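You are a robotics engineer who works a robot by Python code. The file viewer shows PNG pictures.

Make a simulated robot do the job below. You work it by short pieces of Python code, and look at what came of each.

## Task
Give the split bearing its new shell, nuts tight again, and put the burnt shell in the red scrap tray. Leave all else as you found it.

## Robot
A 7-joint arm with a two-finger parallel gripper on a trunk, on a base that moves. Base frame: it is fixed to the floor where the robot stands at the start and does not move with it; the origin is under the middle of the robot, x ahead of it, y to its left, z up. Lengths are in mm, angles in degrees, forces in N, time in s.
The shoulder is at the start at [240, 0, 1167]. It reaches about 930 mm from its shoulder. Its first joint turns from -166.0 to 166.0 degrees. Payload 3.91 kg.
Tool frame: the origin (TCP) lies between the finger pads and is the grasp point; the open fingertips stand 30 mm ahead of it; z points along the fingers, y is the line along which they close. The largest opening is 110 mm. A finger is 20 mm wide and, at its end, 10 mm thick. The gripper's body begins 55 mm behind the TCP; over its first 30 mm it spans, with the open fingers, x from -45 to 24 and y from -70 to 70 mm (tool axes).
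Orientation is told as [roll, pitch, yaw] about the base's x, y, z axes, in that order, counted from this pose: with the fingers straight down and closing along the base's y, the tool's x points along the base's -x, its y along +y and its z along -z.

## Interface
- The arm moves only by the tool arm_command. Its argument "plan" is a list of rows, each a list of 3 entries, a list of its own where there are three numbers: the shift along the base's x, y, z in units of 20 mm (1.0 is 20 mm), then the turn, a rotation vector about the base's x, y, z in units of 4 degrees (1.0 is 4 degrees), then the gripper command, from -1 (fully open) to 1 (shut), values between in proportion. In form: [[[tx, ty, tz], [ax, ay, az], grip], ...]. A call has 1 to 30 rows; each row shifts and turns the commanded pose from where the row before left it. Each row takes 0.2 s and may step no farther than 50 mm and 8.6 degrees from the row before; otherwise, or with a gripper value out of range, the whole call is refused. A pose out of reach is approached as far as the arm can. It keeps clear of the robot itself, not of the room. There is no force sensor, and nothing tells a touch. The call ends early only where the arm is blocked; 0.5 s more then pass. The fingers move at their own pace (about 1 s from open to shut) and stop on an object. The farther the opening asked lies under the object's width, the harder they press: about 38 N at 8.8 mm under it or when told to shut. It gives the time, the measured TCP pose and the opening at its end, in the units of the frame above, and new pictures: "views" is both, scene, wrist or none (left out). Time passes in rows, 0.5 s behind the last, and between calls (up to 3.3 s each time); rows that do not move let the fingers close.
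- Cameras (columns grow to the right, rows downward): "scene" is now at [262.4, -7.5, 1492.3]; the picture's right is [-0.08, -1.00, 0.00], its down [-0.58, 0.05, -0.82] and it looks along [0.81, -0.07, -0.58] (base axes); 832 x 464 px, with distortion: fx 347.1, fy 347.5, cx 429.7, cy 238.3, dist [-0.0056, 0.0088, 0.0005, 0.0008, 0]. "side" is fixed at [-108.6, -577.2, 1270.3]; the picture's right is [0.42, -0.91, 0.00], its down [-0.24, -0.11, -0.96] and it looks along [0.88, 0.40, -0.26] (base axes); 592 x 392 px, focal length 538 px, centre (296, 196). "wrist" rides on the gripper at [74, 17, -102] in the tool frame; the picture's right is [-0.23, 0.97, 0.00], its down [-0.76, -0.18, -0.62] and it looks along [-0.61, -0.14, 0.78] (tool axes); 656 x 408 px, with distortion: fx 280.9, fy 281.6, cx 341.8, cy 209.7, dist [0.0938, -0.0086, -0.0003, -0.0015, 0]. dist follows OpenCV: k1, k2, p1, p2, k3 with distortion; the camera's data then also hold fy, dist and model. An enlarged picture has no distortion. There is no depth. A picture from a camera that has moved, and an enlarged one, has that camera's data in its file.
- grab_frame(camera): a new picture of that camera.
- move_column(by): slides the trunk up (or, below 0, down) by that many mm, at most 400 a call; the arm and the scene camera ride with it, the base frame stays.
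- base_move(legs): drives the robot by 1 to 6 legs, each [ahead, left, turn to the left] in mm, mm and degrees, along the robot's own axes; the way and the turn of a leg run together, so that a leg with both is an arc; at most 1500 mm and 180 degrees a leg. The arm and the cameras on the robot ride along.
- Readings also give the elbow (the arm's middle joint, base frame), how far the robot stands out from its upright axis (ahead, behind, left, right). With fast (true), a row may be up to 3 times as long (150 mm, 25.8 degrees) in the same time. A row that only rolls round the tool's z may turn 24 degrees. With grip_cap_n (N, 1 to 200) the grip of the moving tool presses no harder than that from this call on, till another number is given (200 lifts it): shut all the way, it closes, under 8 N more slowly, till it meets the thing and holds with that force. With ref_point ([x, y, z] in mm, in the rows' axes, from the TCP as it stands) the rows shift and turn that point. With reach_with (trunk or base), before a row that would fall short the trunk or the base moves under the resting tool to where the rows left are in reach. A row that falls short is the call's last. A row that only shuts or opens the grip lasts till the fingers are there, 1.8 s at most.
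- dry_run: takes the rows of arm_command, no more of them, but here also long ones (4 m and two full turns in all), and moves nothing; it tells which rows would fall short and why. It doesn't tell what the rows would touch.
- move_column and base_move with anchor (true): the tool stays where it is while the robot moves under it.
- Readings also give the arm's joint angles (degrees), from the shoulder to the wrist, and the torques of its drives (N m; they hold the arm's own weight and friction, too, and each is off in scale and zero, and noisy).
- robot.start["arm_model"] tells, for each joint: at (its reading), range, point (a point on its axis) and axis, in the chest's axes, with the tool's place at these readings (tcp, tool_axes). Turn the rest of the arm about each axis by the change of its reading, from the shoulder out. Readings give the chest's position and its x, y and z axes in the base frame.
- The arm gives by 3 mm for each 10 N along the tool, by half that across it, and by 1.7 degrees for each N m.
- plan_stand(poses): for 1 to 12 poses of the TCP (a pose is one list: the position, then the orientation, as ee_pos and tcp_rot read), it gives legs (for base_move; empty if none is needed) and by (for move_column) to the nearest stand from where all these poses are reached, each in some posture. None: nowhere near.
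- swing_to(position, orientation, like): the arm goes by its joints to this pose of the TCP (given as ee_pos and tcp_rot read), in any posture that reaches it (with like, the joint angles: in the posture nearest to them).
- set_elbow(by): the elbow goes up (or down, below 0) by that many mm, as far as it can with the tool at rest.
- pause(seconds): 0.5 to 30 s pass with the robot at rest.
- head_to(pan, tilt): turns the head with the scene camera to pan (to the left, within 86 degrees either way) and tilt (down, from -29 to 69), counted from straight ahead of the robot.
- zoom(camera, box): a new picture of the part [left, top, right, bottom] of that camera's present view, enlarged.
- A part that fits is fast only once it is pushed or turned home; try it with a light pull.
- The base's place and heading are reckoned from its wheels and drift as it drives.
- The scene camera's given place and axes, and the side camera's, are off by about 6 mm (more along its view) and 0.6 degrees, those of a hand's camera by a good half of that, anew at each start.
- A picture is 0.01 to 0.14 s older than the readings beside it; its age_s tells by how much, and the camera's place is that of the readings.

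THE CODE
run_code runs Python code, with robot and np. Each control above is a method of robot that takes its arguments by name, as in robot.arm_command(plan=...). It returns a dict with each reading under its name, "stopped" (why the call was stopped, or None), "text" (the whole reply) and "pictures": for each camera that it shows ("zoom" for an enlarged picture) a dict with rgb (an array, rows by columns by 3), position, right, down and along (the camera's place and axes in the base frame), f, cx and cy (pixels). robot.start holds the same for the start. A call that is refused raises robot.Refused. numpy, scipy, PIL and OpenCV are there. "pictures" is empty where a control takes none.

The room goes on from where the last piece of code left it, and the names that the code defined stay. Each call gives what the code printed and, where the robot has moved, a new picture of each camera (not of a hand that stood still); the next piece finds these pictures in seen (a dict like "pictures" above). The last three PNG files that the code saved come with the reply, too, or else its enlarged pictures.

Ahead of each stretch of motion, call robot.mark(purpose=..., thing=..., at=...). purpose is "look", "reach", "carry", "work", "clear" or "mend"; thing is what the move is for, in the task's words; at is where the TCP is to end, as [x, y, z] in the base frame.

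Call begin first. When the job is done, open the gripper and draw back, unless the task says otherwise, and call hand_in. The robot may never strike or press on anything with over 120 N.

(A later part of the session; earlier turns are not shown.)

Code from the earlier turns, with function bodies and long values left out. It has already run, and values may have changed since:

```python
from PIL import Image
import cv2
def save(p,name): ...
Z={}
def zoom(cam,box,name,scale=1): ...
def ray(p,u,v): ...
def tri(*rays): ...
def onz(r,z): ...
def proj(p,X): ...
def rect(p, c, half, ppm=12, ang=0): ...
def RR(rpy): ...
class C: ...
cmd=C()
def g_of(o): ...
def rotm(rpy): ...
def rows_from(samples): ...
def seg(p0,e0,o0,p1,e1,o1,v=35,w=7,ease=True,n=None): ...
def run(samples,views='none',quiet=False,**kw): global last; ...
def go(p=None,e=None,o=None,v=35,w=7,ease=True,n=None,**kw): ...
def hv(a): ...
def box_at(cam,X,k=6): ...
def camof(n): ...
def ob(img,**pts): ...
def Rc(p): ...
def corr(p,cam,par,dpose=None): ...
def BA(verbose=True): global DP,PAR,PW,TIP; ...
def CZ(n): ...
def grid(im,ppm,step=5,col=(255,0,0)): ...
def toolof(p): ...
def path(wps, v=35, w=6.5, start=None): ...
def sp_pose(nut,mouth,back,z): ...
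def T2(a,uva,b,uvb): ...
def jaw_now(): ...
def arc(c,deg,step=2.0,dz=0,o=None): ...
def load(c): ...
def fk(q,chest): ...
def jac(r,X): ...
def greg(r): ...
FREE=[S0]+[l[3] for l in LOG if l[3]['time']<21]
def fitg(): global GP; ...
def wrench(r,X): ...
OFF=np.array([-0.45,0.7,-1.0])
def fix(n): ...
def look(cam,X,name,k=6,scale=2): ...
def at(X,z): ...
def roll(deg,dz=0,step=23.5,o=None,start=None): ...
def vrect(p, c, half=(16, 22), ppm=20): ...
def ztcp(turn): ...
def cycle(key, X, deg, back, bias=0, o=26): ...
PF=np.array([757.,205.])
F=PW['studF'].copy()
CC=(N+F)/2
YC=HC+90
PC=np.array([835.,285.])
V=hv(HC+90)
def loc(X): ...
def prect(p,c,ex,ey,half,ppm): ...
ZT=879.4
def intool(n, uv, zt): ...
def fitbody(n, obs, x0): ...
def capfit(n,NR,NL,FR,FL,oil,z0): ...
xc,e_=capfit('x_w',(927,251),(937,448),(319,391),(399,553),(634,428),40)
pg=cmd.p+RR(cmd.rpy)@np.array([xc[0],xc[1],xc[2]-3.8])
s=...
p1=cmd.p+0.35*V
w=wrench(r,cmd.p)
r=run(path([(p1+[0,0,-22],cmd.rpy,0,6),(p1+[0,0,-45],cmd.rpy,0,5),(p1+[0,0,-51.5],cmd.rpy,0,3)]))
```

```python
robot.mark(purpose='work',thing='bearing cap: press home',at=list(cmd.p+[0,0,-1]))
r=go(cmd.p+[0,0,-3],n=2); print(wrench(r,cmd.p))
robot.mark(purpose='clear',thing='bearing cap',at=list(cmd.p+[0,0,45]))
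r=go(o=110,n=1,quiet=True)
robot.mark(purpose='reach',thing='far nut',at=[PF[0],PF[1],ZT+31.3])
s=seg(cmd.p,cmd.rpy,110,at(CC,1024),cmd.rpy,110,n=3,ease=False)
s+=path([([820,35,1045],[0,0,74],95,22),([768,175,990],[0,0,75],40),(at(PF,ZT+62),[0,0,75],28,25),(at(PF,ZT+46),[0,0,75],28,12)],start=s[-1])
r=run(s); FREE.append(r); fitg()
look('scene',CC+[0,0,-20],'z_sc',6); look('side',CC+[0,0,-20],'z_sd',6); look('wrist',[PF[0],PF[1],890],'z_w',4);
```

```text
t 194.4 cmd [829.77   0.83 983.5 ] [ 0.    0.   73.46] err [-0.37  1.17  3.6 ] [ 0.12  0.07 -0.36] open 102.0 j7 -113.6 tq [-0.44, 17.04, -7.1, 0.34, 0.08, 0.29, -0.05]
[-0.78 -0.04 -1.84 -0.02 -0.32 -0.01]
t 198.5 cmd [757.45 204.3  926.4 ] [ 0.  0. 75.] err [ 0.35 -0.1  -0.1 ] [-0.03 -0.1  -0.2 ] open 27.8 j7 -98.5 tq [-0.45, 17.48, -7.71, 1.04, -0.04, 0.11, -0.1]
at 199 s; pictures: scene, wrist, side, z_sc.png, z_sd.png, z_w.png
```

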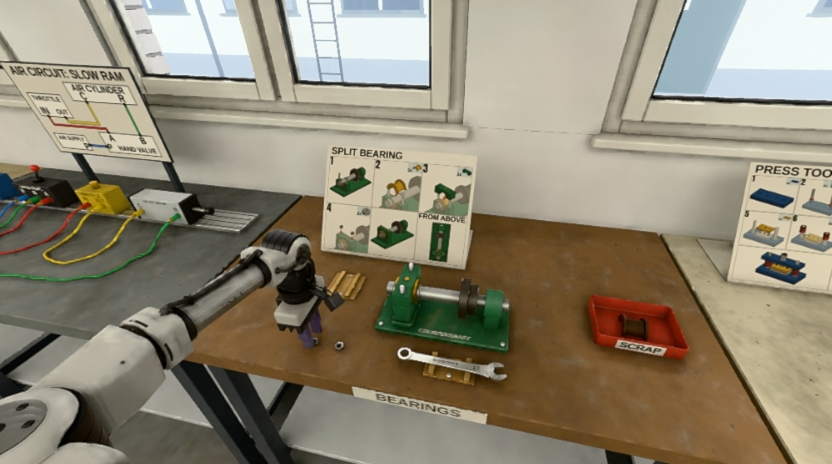

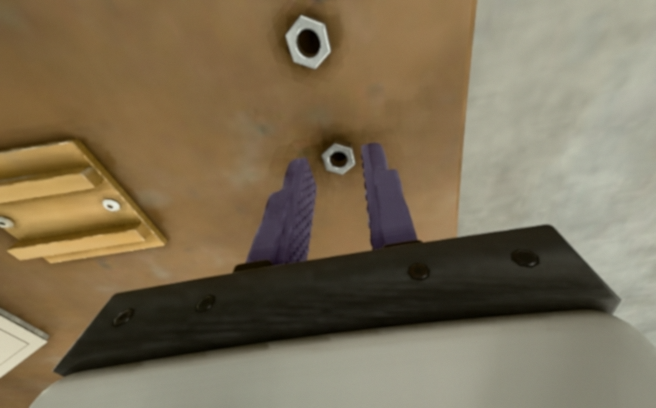

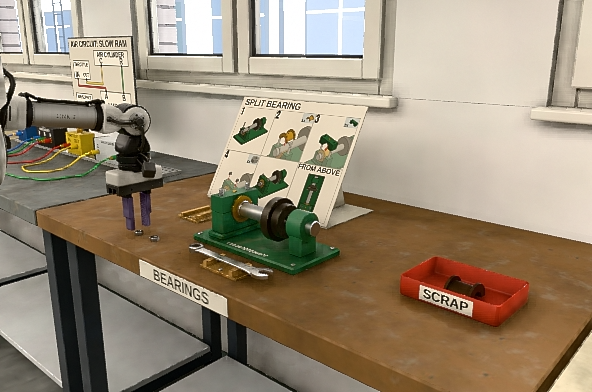

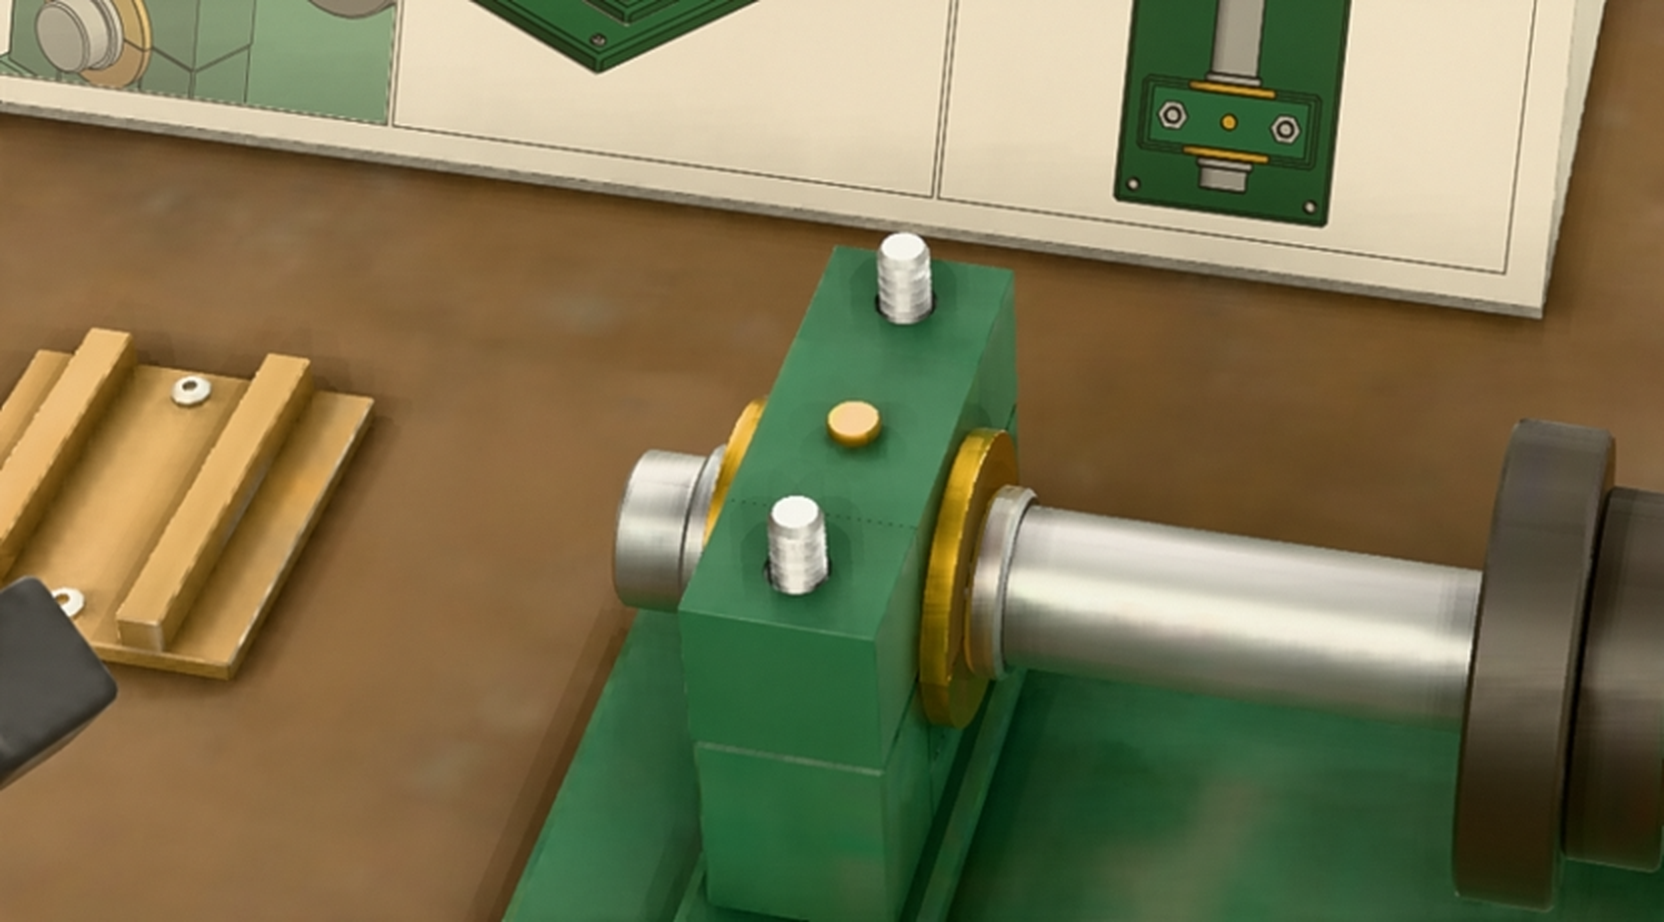

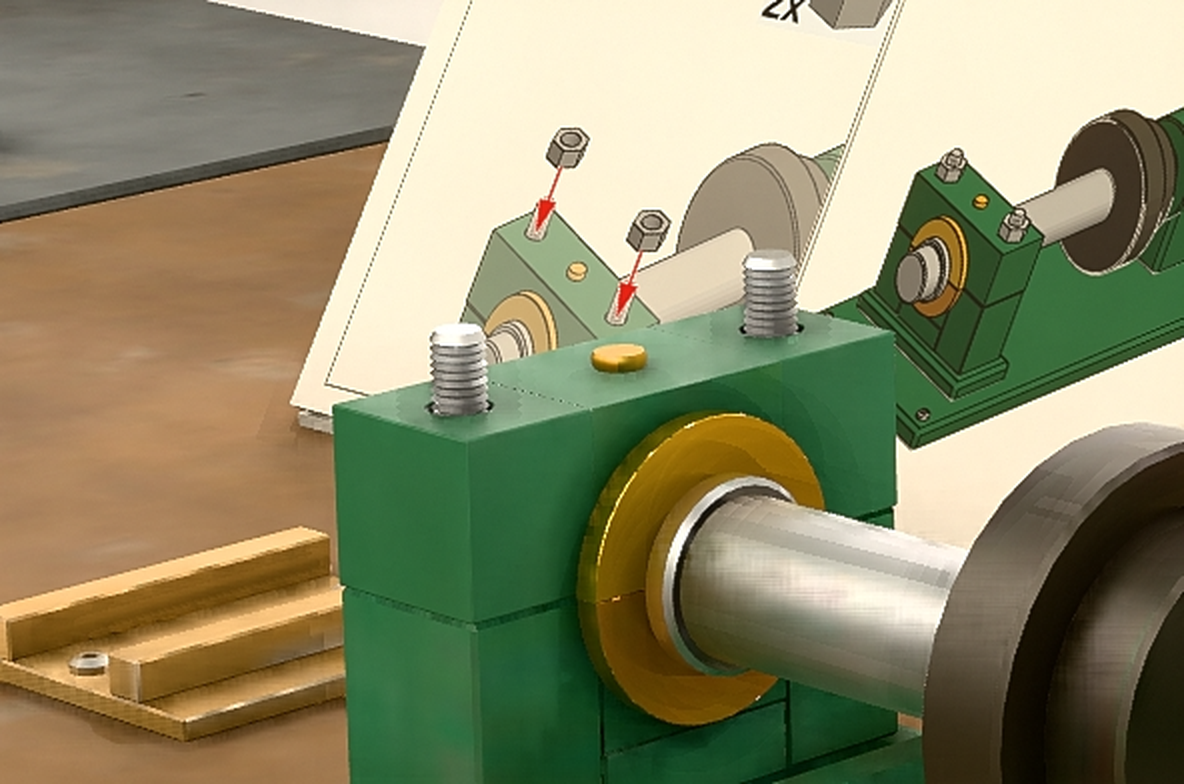

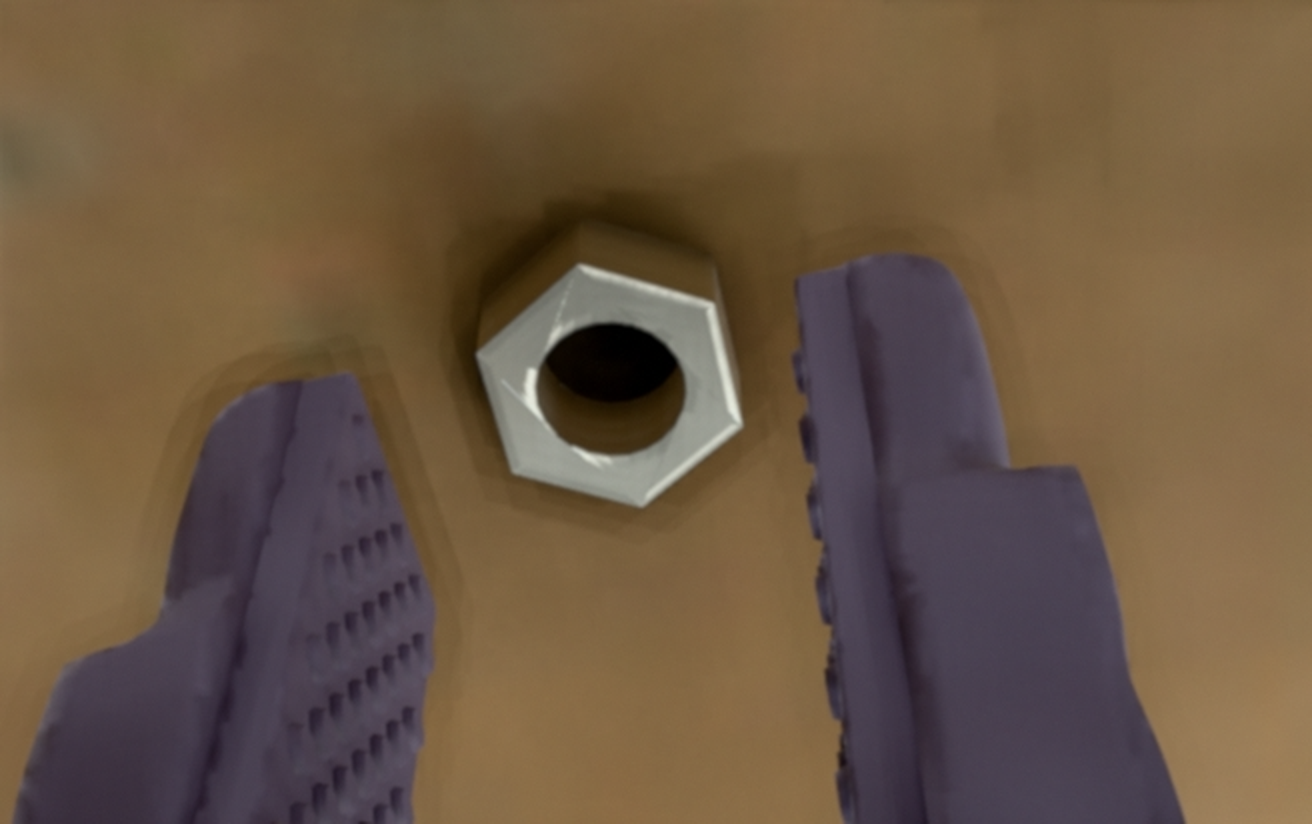

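```python
HEX=[(9.81*np.cos(a),9.81*np.sin(a),0) for a in np.radians(np.arange(6)*60)]
def nutfit(n,vs,z):
    ps=np.array([intool(n,uv,z) for uv in vs if uv is not None]); hs=np.array([h for h,uv in zip(HEX,vs) if uv is not None])
    pc=ps.mean(0); hc=hs.mean(0); a=(hs-hc)[:,0]+1j*(hs-hc)[:,1]; b=(ps-pc)[:,0]+1j*(ps-pc)[:,1]; k=(a.conj()@b)/(a.conj()@a)
    c=pc[0]+1j*pc[1]-k*(hc[0]+1j*hc[1]); return np.array([c.real,c.imag,np.degrees(np.angle(k)),abs(k)*100])
print('on stud, hover',nutfit('m_w',[(588,274),(725,310),(753,430),(654,513),(526,480),(488,360)],39.2))
print('held on stud N',nutfit('refN',[(592,301),None,None,(662,552),None,(491,398)],23.4))
print('held on stud F',nutfit('refF',[(572,318),None,None,(641,569),None,(468,415)],23.8))
xn=nutfit('z_w',[(580,264),(713,302),(743,426),(642,507),(513,472),(477,355)],38.4); print(xn)
assert np.abs(xn[:2]).max()<1.5
r=go(cmd.p+RR(cmd.rpy)@np.array([xn[0],xn[1],15.0]),cmd.rpy-[0,0,xn[2]],n=3,o=26); print(wrench(r,cmd.p))
r=go(o=0,n=1)
robot.mark(purpose='carry',thing='far nut onto its stud',at=[F[0],F[1],1020])
s=seg(cmd.p,cmd.rpy,0,cmd.p+[0,0,14],cmd.rpy,0,n=2,ease=False)
s+=path([([785,150,1010],[0,0,86],0,28),(at(F+[-8,22,0],1048),[0,0,108],0,28),(at(F+[0,1,0],1040),[0,0,112],0,14),(at(F,1031),[0,0,112],0,6)],start=s[-1])
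r=run(s); print(wrench(r,cmd.p))
look('scene',F,'aa_sc',6); look('side',F,'aa_sd',6); look('wrist',F+[0,0,5],'aa_w',4);
```

```text
on stud, hover [-0.75  0.27 -0.42 99.33]
held on stud N [ 0.17  0.18 -0.14 97.32]
held on stud F [-0.18  0.28 -0.1  98.04]
[ 0.24  0.31  0.05 99.1 ]
t 199.7 cmd [757.09 204.15 911.4 ] [ 0.    0.   74.95] err [1.61 0.15 0.7 ] [ 0.    0.   -0.15] open 26.1 j7 -98.4 tq [-0.5, 16.98, -7.67, 0.94, -0.01, 0.08, -0.08]
[-1.14 -0.43  0.09  0.12 -0.18  0.01]
t 200.7 cmd [757.09 204.15 911.4 ] [ 0.    0.   74.95] err [1.61 0.25 0.7 ] [ 0.    0.   -0.15] open 16.2 j7 -98.4 tq [-0.41, 17.02, -7.63, 0.78, -0.03, 0.09, -0.06]
t 204.1 cmd [ 865.17  -10.11 1032.  ] [  0.   0. 112.] err [-0.57  0.81 -1.5 ] [ 0.17 -0.15 -0.3 ] open 16.2 j7 -147.6 tq [0.01, 18.75, -6.81, -0.53, -0.01, 0.06, -0.04]
[ 2.84 -0.76 -0.21  0.21  0.67 -0.02]
at 204 s; pictures: scene, wrist, side, aa_sc.png, aa_sd.png, aa_w.png
```

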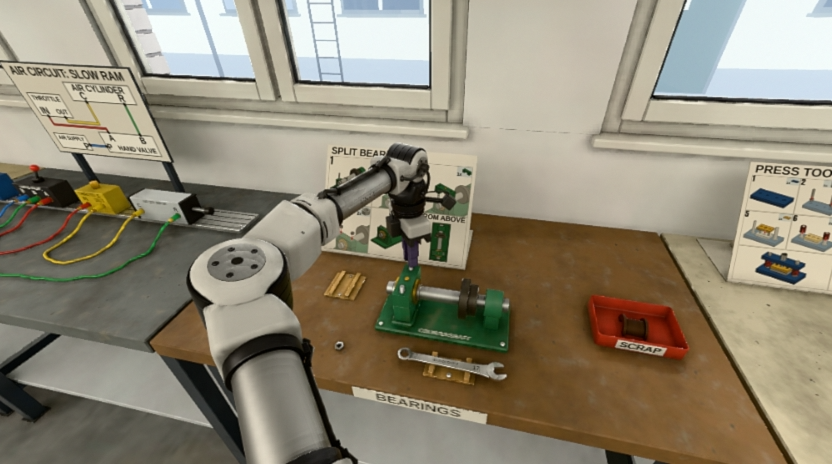

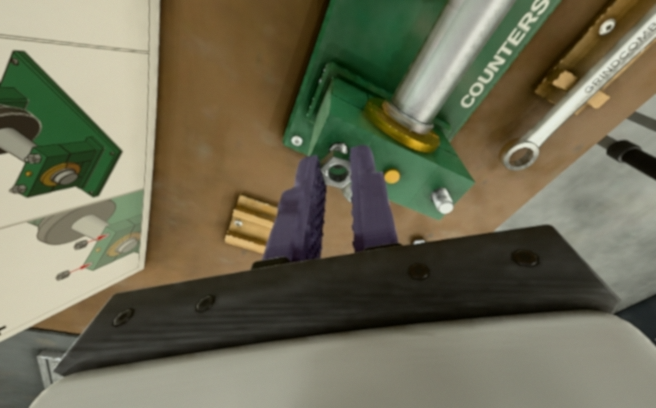

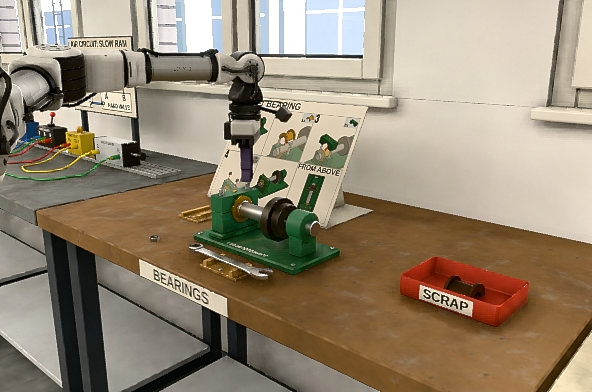

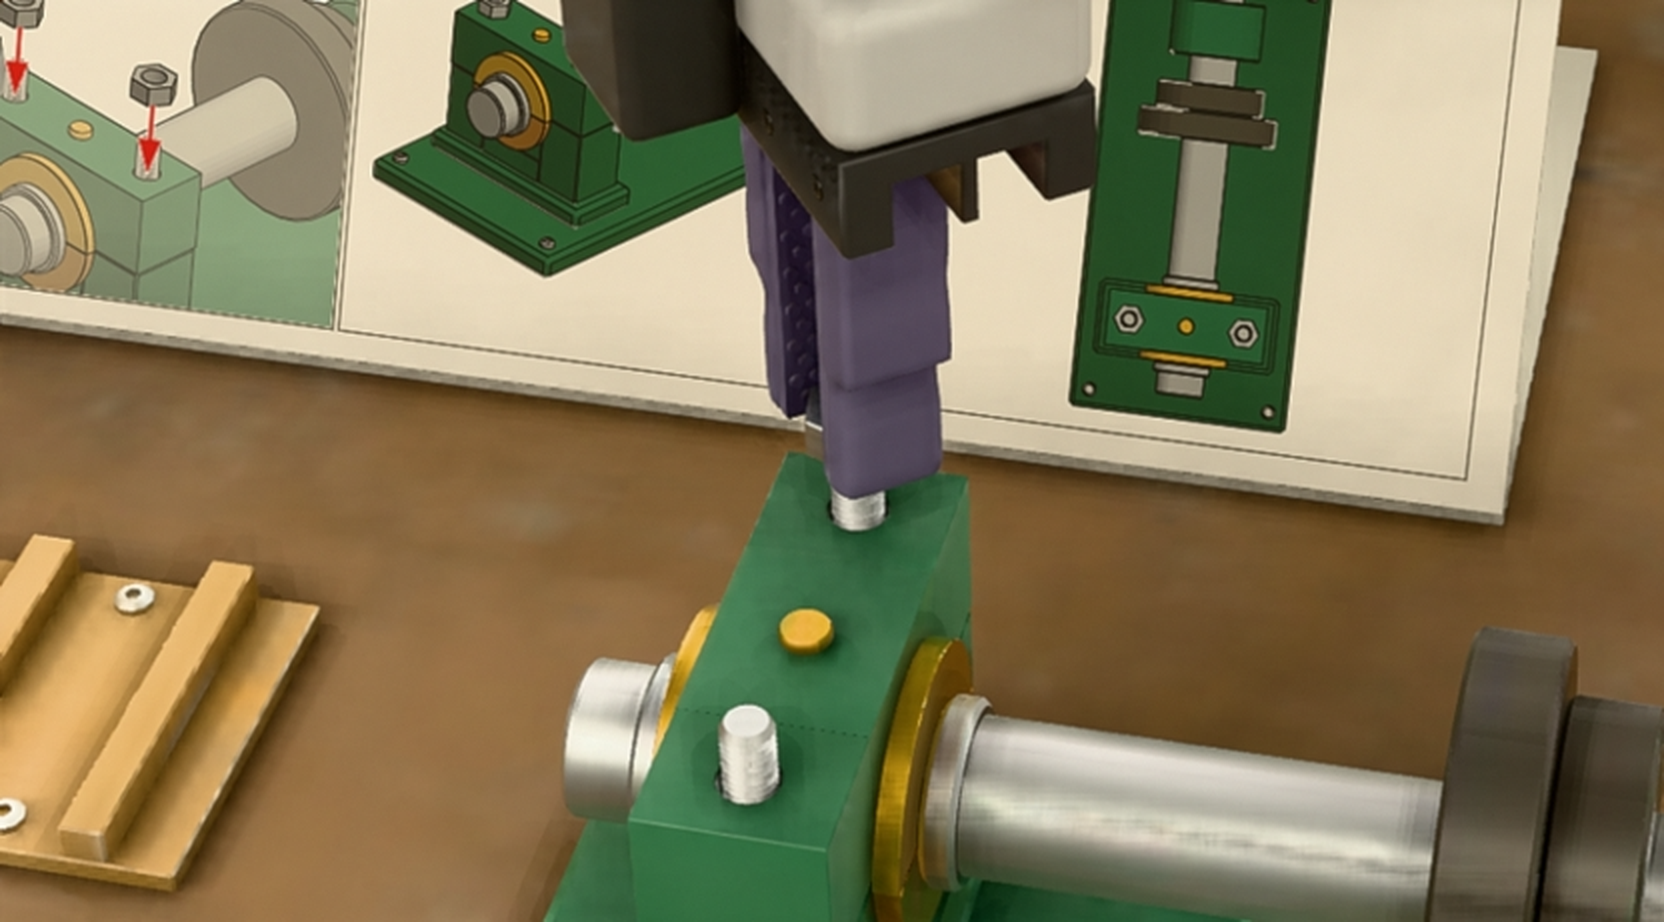

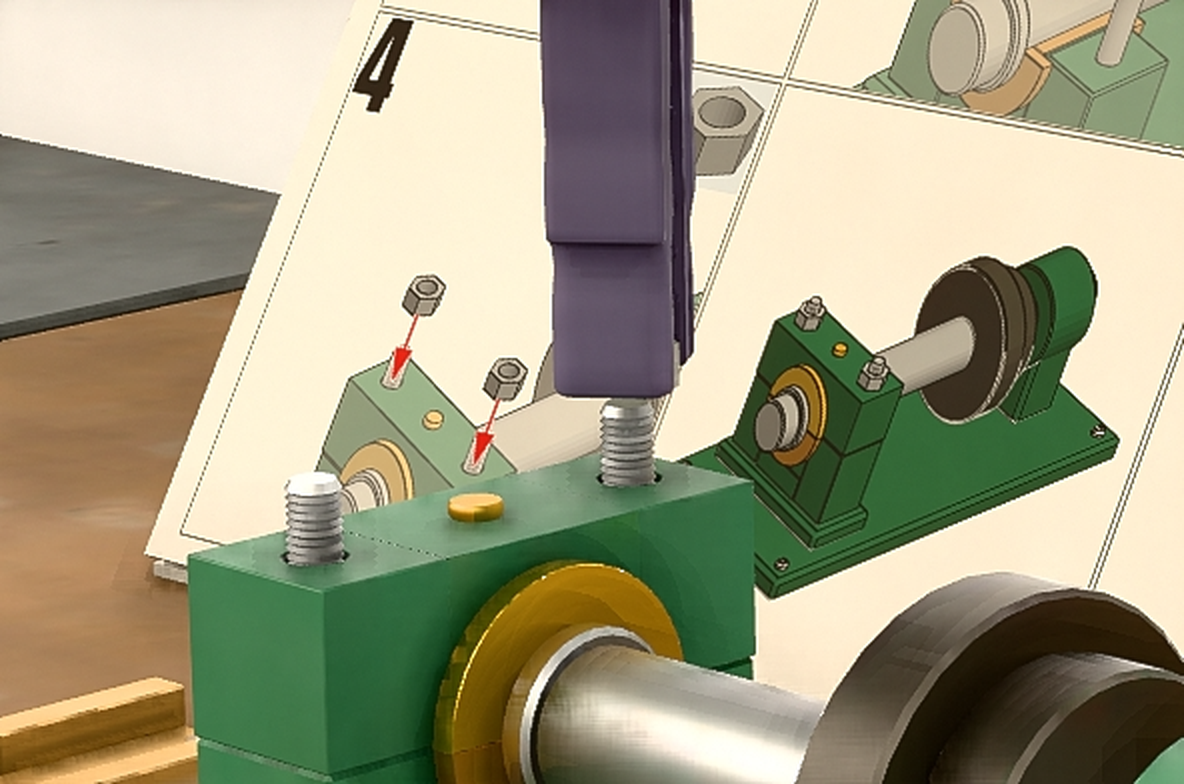

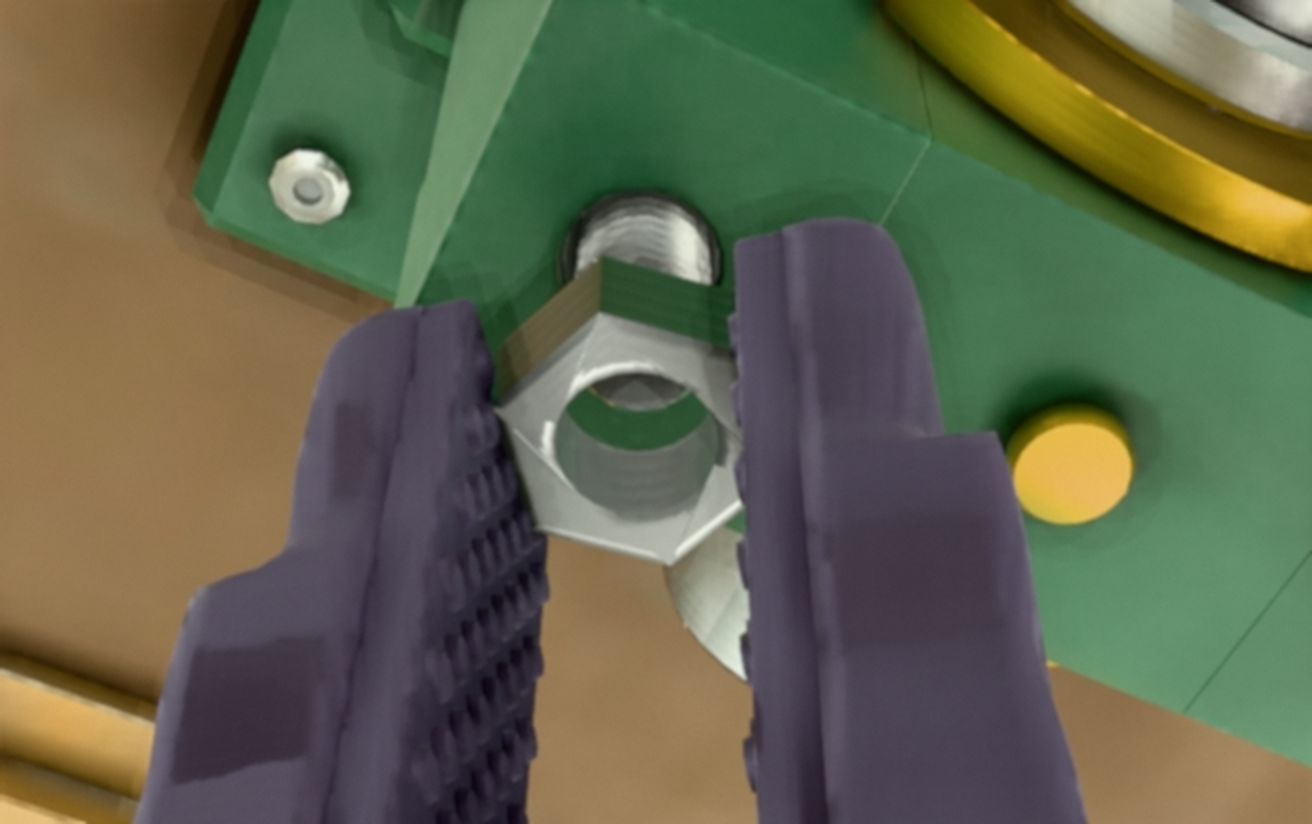

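```python
def overlay(n,circles,name,scale=2):
    p=Z[n]; q=corr(p,'wrist',PAR); Rt=RR(p['rot'])
    im=cv2.resize(p['rgb'],None,fx=scale,fy=scale,interpolation=cv2.INTER_CUBIC)
    for (x,y,z),rad,col in circles:
        for a in np.radians(np.arange(0,360,10)):
            uv=proj(q,p['ee']+Rt@np.array([x+rad*np.cos(a),y+rad*np.sin(a),z]))*scale
            cv2.circle(im,(int(round(uv[0]-.5)),int(round(uv[1]-.5))),1,col,-1)
    Image.fromarray(im).save(name+'.png')
zt=Z['aa_w']['ee'][2]
xn=nutfit('aa_w',[(601,314),None,None,(670,565),None,(497,410)],24.3); print(xn)
h=intool('aa_w',(640,264),zt-982.2); o=intool('aa_w',(1072,470),zt-985); Rt=RR(Z['aa_w']['rot'])
print(zt,h,o-Rt.T@(CC-F)*[1,1,0])
overlay('aa_w',[((xn[0],xn[1],24.3),5.2,(255,0,0)),((h[0],h[1],zt-982.2),6,(0,255,255)),((h[0],h[1],zt-996.2),4,(255,0,255)),((h[0],h[1],zt-994.7),5,(255,255,0))],'r1')
```

```text
[-0.13  0.11  0.02 98.24]
1030.85 [ 0.59  0.02 48.65] [ 0.66 -0.35 45.85]
at 204 s; pictures: r1.png
```

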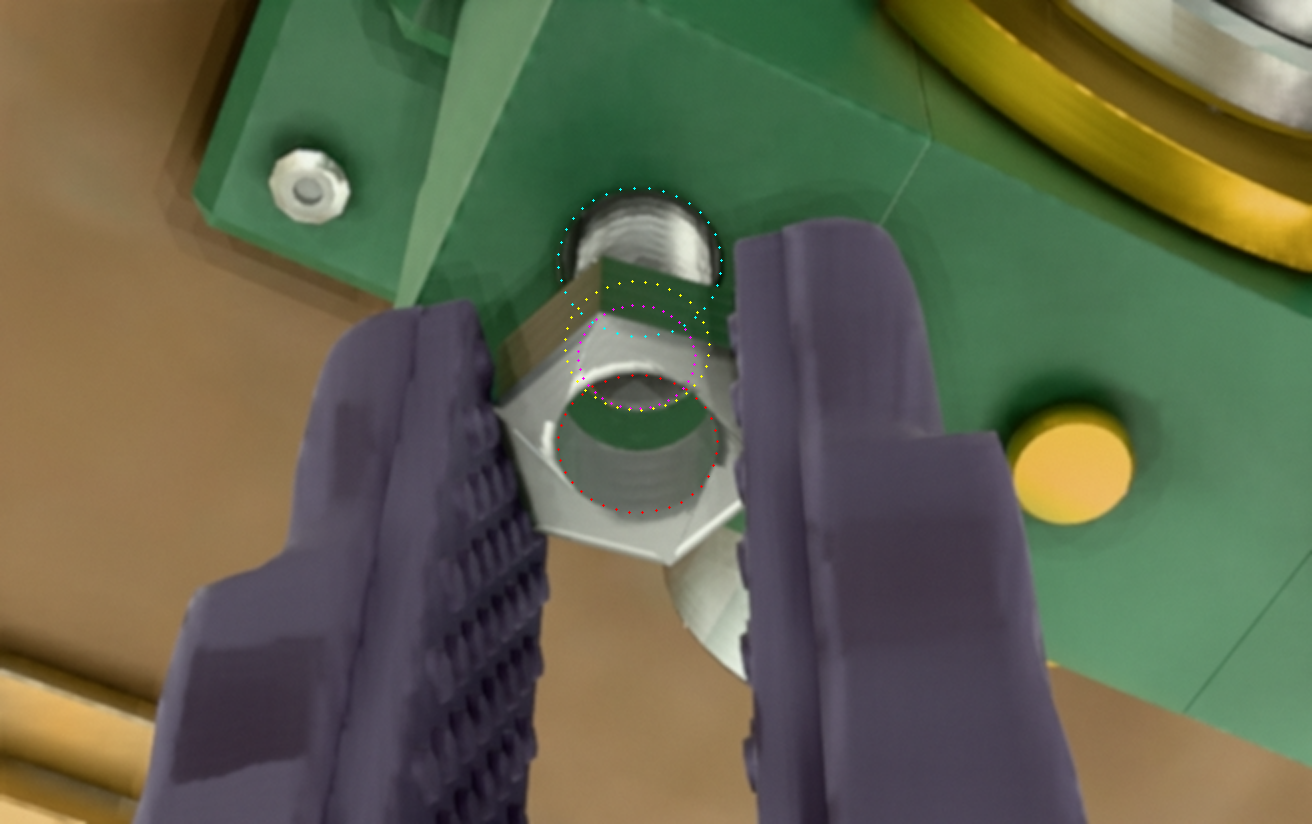

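```python
XF=cmd.p+RR(cmd.rpy)@np.array([0.35,0,0])
r=go(XF+[0,0,-6],n=3); w=wrench(r,cmd.p); print(w); assert w[2]>-5
r=go(XF+[0,0,-11.6],n=3); w=wrench(r,cmd.p); print(w); assert w[2]>-12
robot.mark(purpose='work',thing='far nut: screw on',at=[F[0],F[1],1014.5])
r=run(roll(-300,dz=-1.25)); print(wrench(r,cmd.p))
look('wrist',F+[0,0,0],'ab_w',4); look('side',F,'k_sd',scale=0); look('scene',F,'k_sc',scale=0)
c=[F[0],F[1],992.5]
Image.fromarray(np.hstack([grid(vrect(CZ('k_sd'),c),20),grid(vrect(CZ('k_sc'),c),20)])).save('r1.png')
```

```text
t 205.0 cmd [ 865.3   -10.43 1026.  ] [  0.   0. 112.] err [-0.5  -0.47  1.3 ] [ 0.17 -0.15 -0.3 ] open 16.2 j7 -147.4 tq [-0.9, 19.2, -6.82, -0.34, 0.02, 0.14, -0.1]
[-2.21  0.68 -0.13 -0.1  -0.45  0.04]
t 205.7 cmd [ 865.3   -10.43 1020.4 ] [  0.   0. 112.] err [-1.2   0.33 -0.6 ] [ 0.04 -0.09 -0.3 ] open 16.2 j7 -147.4 tq [-0.94, 18.65, -6.86, -0.91, 0.17, 0.08, -0.08]
[ 1.41  0.69 -0.34  0.04  0.26  0.01]
t 208.8 cmd [ 865.3   -10.43 1019.15] [   0.    0. -188.] err [-0.8   0.43  0.45] [ 0.24  0.27 -0.1 ] open 16.2 j7 151.8 tq [-0.92, 20.07, -7.6, -0.64, 0.71, 0.63, -0.02]
[ 7.3   0.73  1.01  0.12  0.7  -0.06]
at 209 s; pictures: scene, wrist, side, ab_w.png, r1.png
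```

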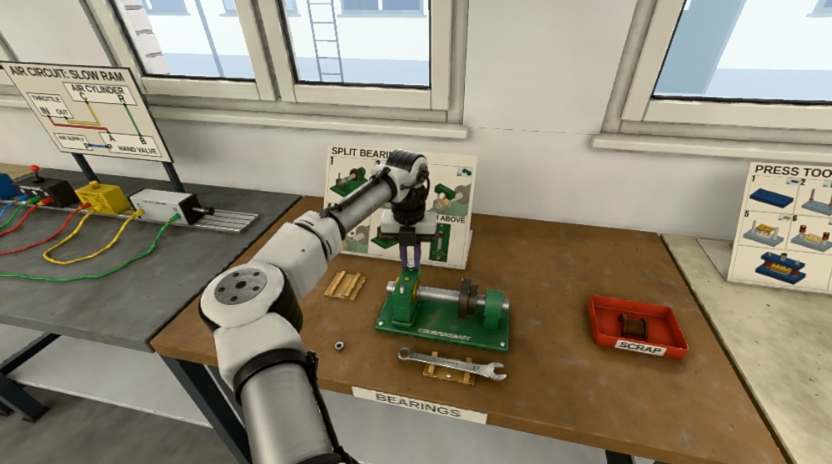

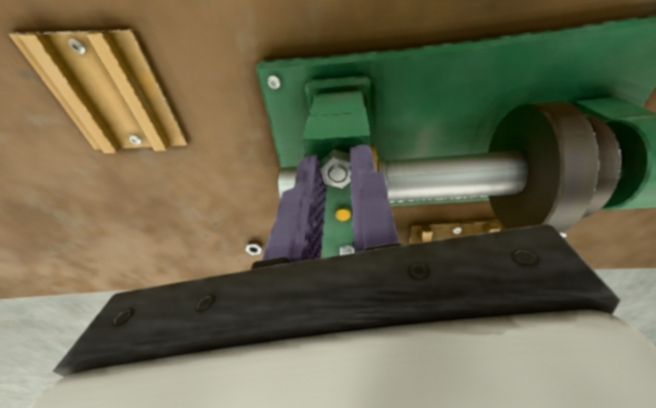

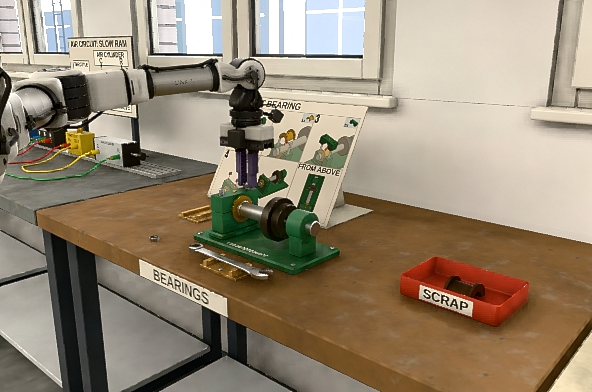

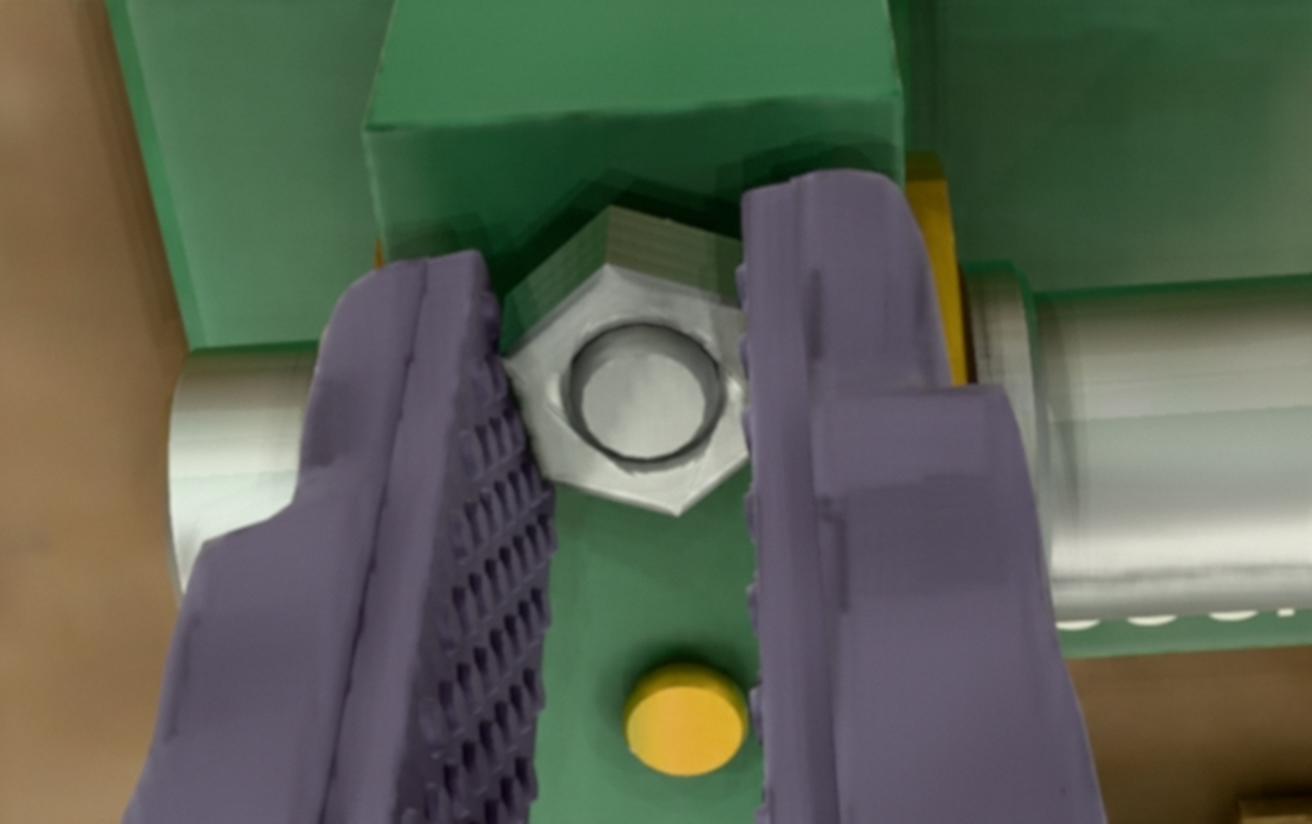

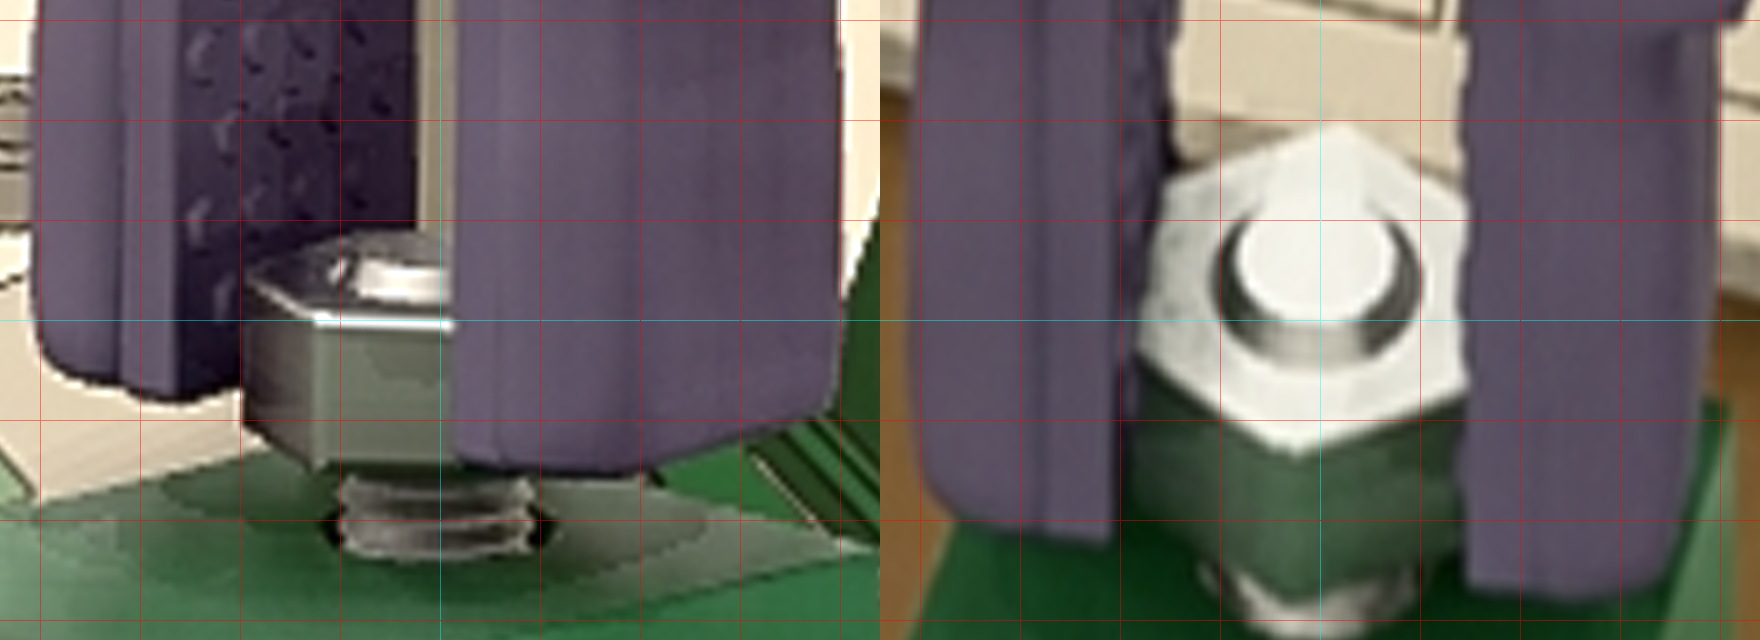

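```python
def down_cycle(deg,back=300,o=26,shift=(0,0,0)):
    # open, roll back, shut, turn clockwise following the thread
    s=[(cmd.p.copy(),cmd.rpy.copy(),o)]
    s+=roll(back,start=s[-1]); 
    if np.any(shift): s+= [(s[-1][0]+np.array(shift),s[-1][1],o)]
    s.append((s[-1][0],s[-1][1],0.))
    s+=roll(-deg,dz=-deg/240,start=s[-1])
    r=run(s,quiet=True)
    print('t',r['time'],'cmd',cmd.p,cmd.rpy[2],'err',np.array(r['ee_pos'])-cmd.p-OFF,'yaw',r['tcp_rot'][2],'open',r['opening'],'tq7',r['joint torques'][6],'w',wrench(r,cmd.p))
    return r
r=down_cycle(300,shift=(-0.5,0,0))
r=down_cycle(300); r=down_cycle(300)
look('wrist',F+[0,0,-4],'ab_w',4); look('side',F,'k_sd',scale=0); look('scene',F,'k_sc',scale=0)
Image.fromarray(np.vstack([np.hstack([grid(vrect(CZ('k_sd'),c),20),grid(vrect(CZ('k_sc'),c),20)]),np.hstack([grid(vrect(CZ('sd1'),c),20),grid(vrect(CZ('sc1'),c),20)])])).save('r1.png')
```

```text
t 216.4 cmd [ 864.8   -10.43 1017.9 ] -188.0 err [-0.65 -0.27  1.1 ] yaw 171.7 open 16.2 tq7 -0.01 w [ 6.48  1.83  3.22  0.09  0.64 -0.06]
t 223.5 cmd [ 864.8   -10.43 1016.65] -188.0 err [-0.15  0.43  0.85] yaw 171.7 open 16.2 tq7 -0.11 w [-2.53  0.66  1.36 -0.23 -0.88  0.04]
t 231.2 cmd [ 864.8   -10.43 1015.4 ] -188.0 err [0.75 0.33 1.  ] yaw 171.6 open 16.2 tq7 -0.03 w [-5.47  1.26 -0.22  0.04 -0.42 -0.03]
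at 231 s; pictures: scene, wrist, side, ab_w.png, r1.png
```

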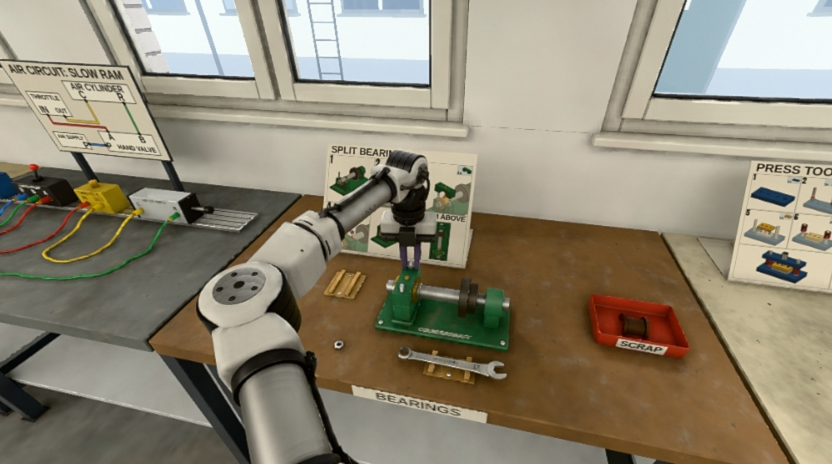

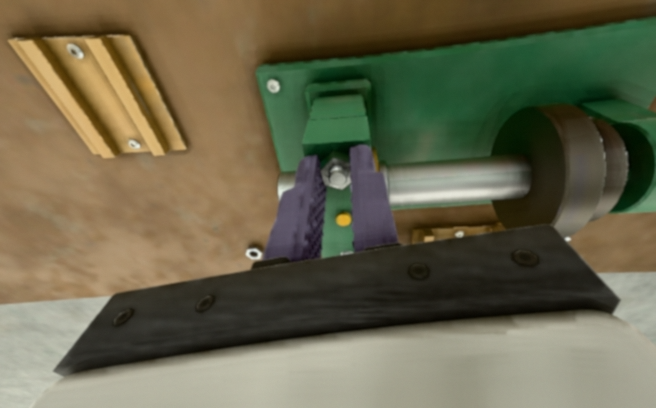

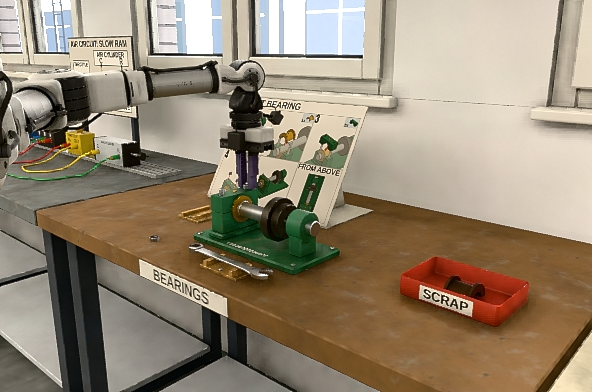

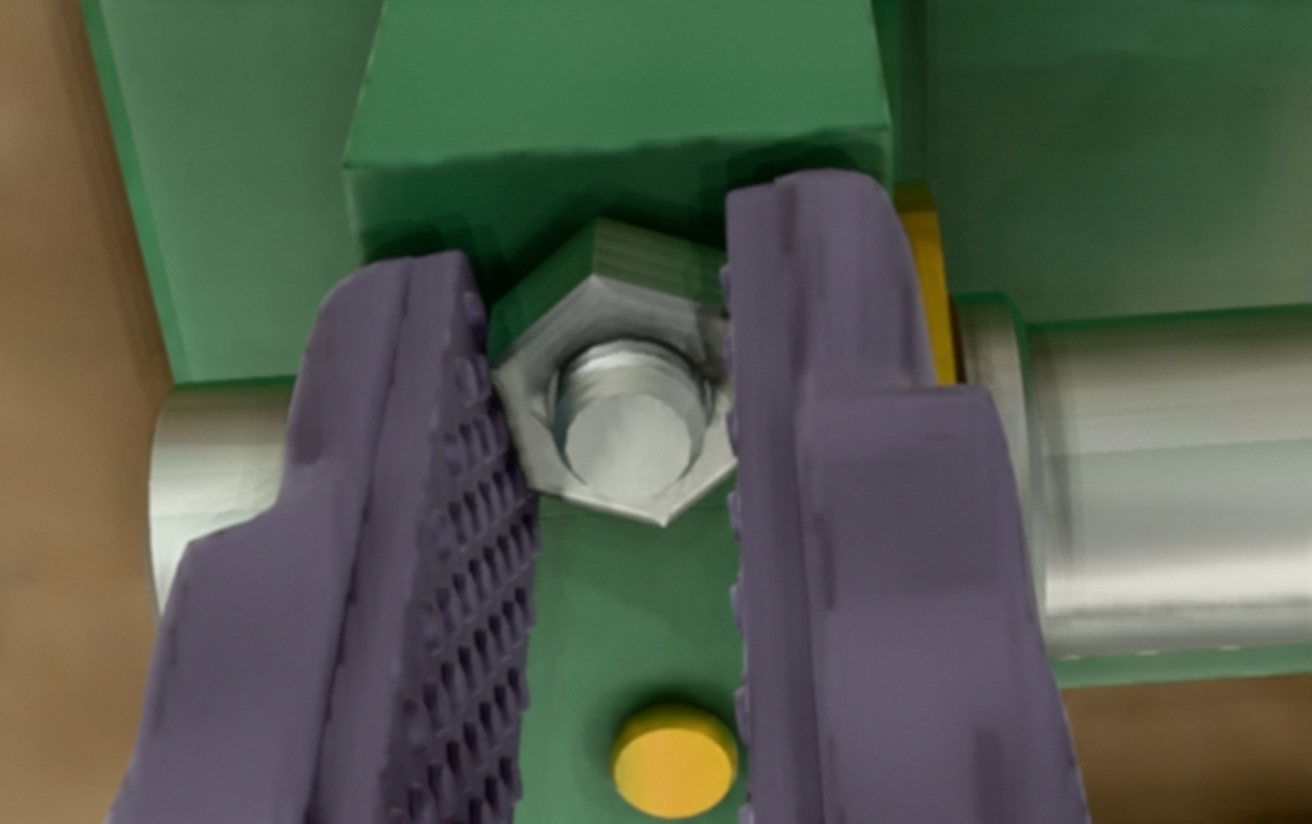

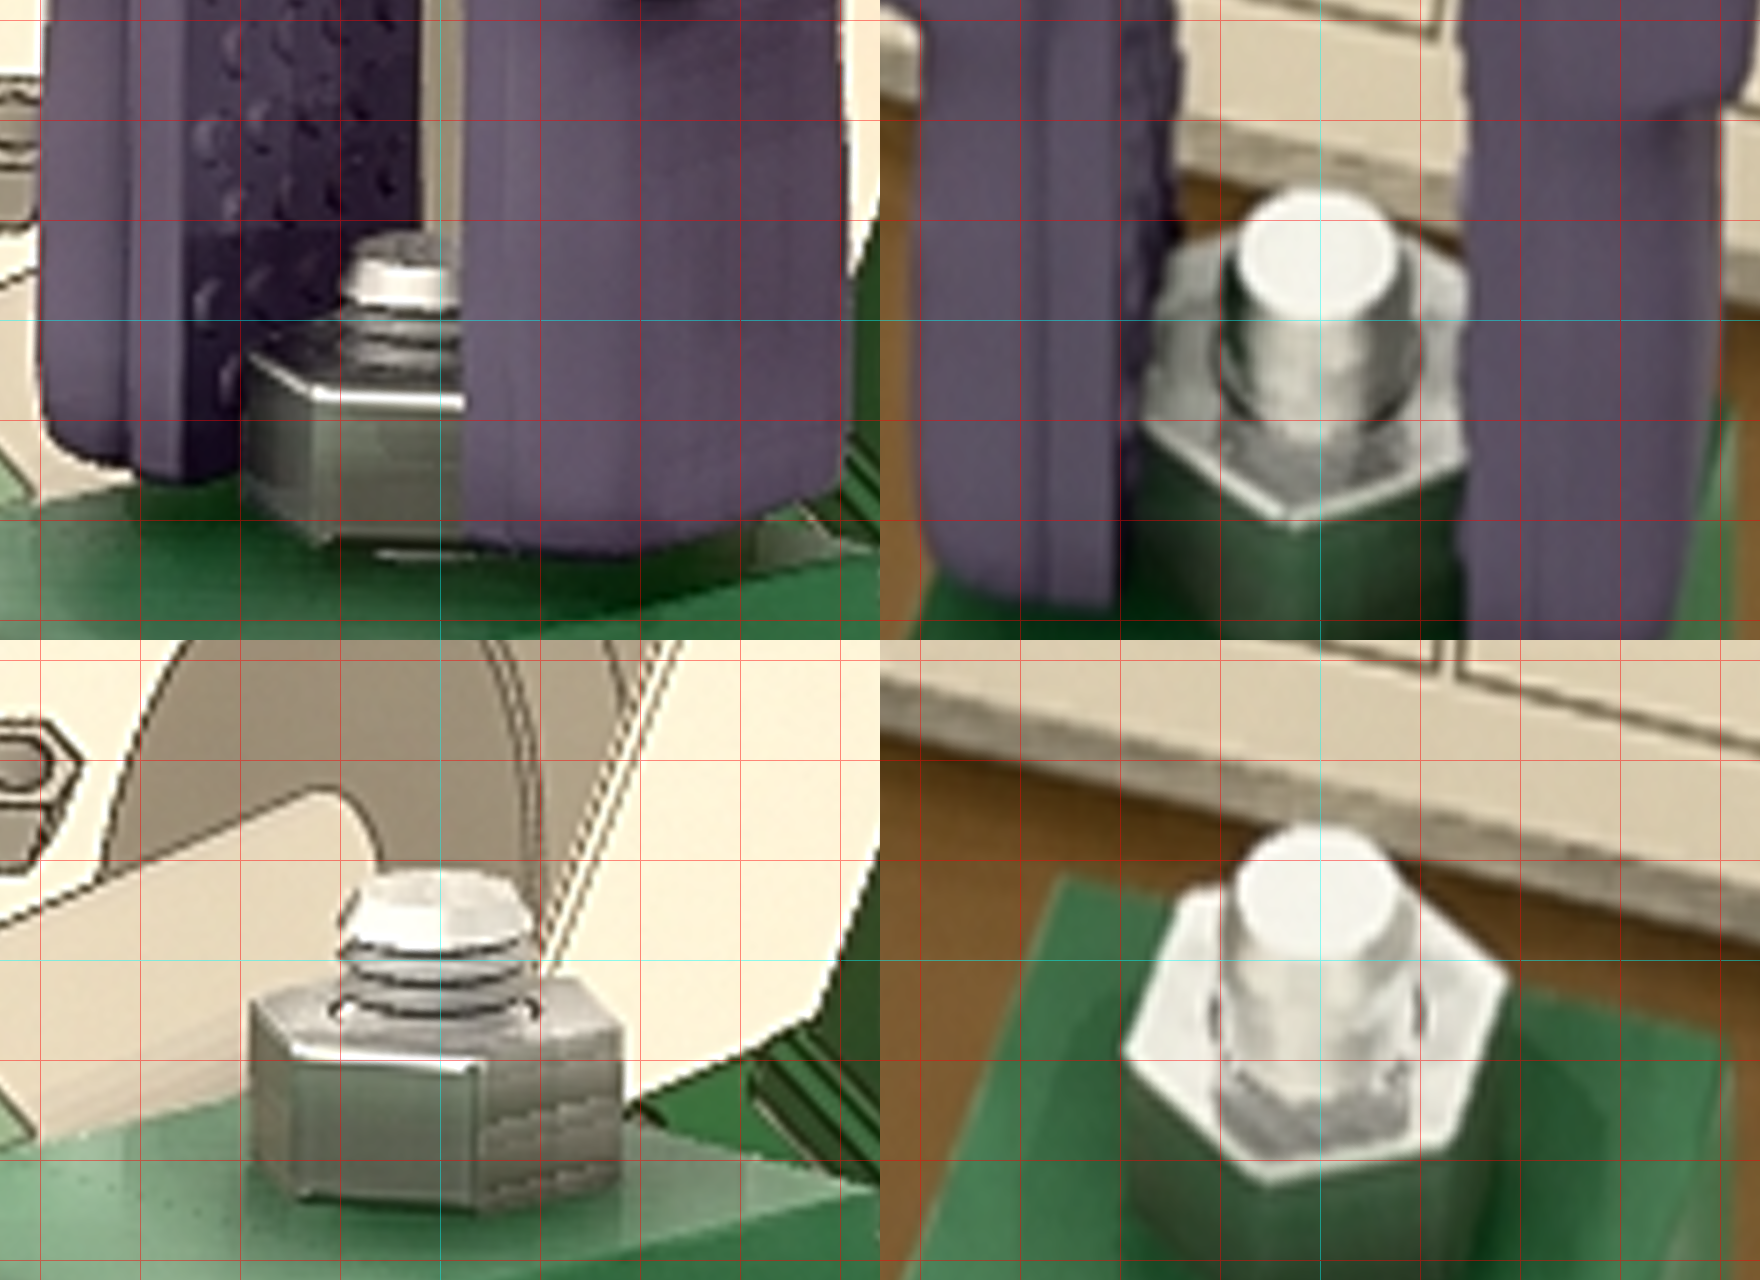

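```python
r=down_cycle(195)
def snug(step=10,nmax=9,lim=0.3):
    for i in range(nmax):
        r=run(roll(-step,dz=-step/240),quiet=True)
        lag=(r['tcp_rot'][2]-cmd.rpy[2]+180)%360-180; t7=r['joint torques'][6]+0.07
        print(cmd.rpy[2],'lag %.1f'%lag,'tq %.2f'%t7,'open',r['opening'])
        if t7>lim or r['opening']>16.9: break
    return r
r=snug()
look('wrist',F+[0,0,-4],'ab_w',4); look('side',F,'k_sd',scale=0); look('scene',F,'k_sc',scale=0)
Image.fromarray(np.vstack([np.hstack([grid(vrect(CZ('k_sd'),c),20),grid(vrect(CZ('k_sc'),c),20)]),np.hstack([grid(vrect(CZ('sd1'),c),20),grid(vrect(CZ('sc1'),c),20)])])).save('r1.png')
```

```text
t 238.1 cmd [ 864.8   -10.43 1014.59] -83.0 err [0.75 0.33 1.31] yaw -83.3 open 16.2 tq7 -0.09 w [ 2.09 -0.38  0.15  0.06  0.68  0.02]
-93.0 lag -0.1 tq 0.04 open 16.2
-103.0 lag -0.1 tq -0.01 open 16.2
-113.0 lag -0.1 tq 0.05 open 16.2
-123.0 lag -0.2 tq 0.10 open 16.2
-133.0 lag 0.0 tq 0.21 open 16.2
-143.0 lag 0.3 tq 0.39 open 16.2
at 242 s; pictures: scene, wrist, side, ab_w.png, r1.png
```

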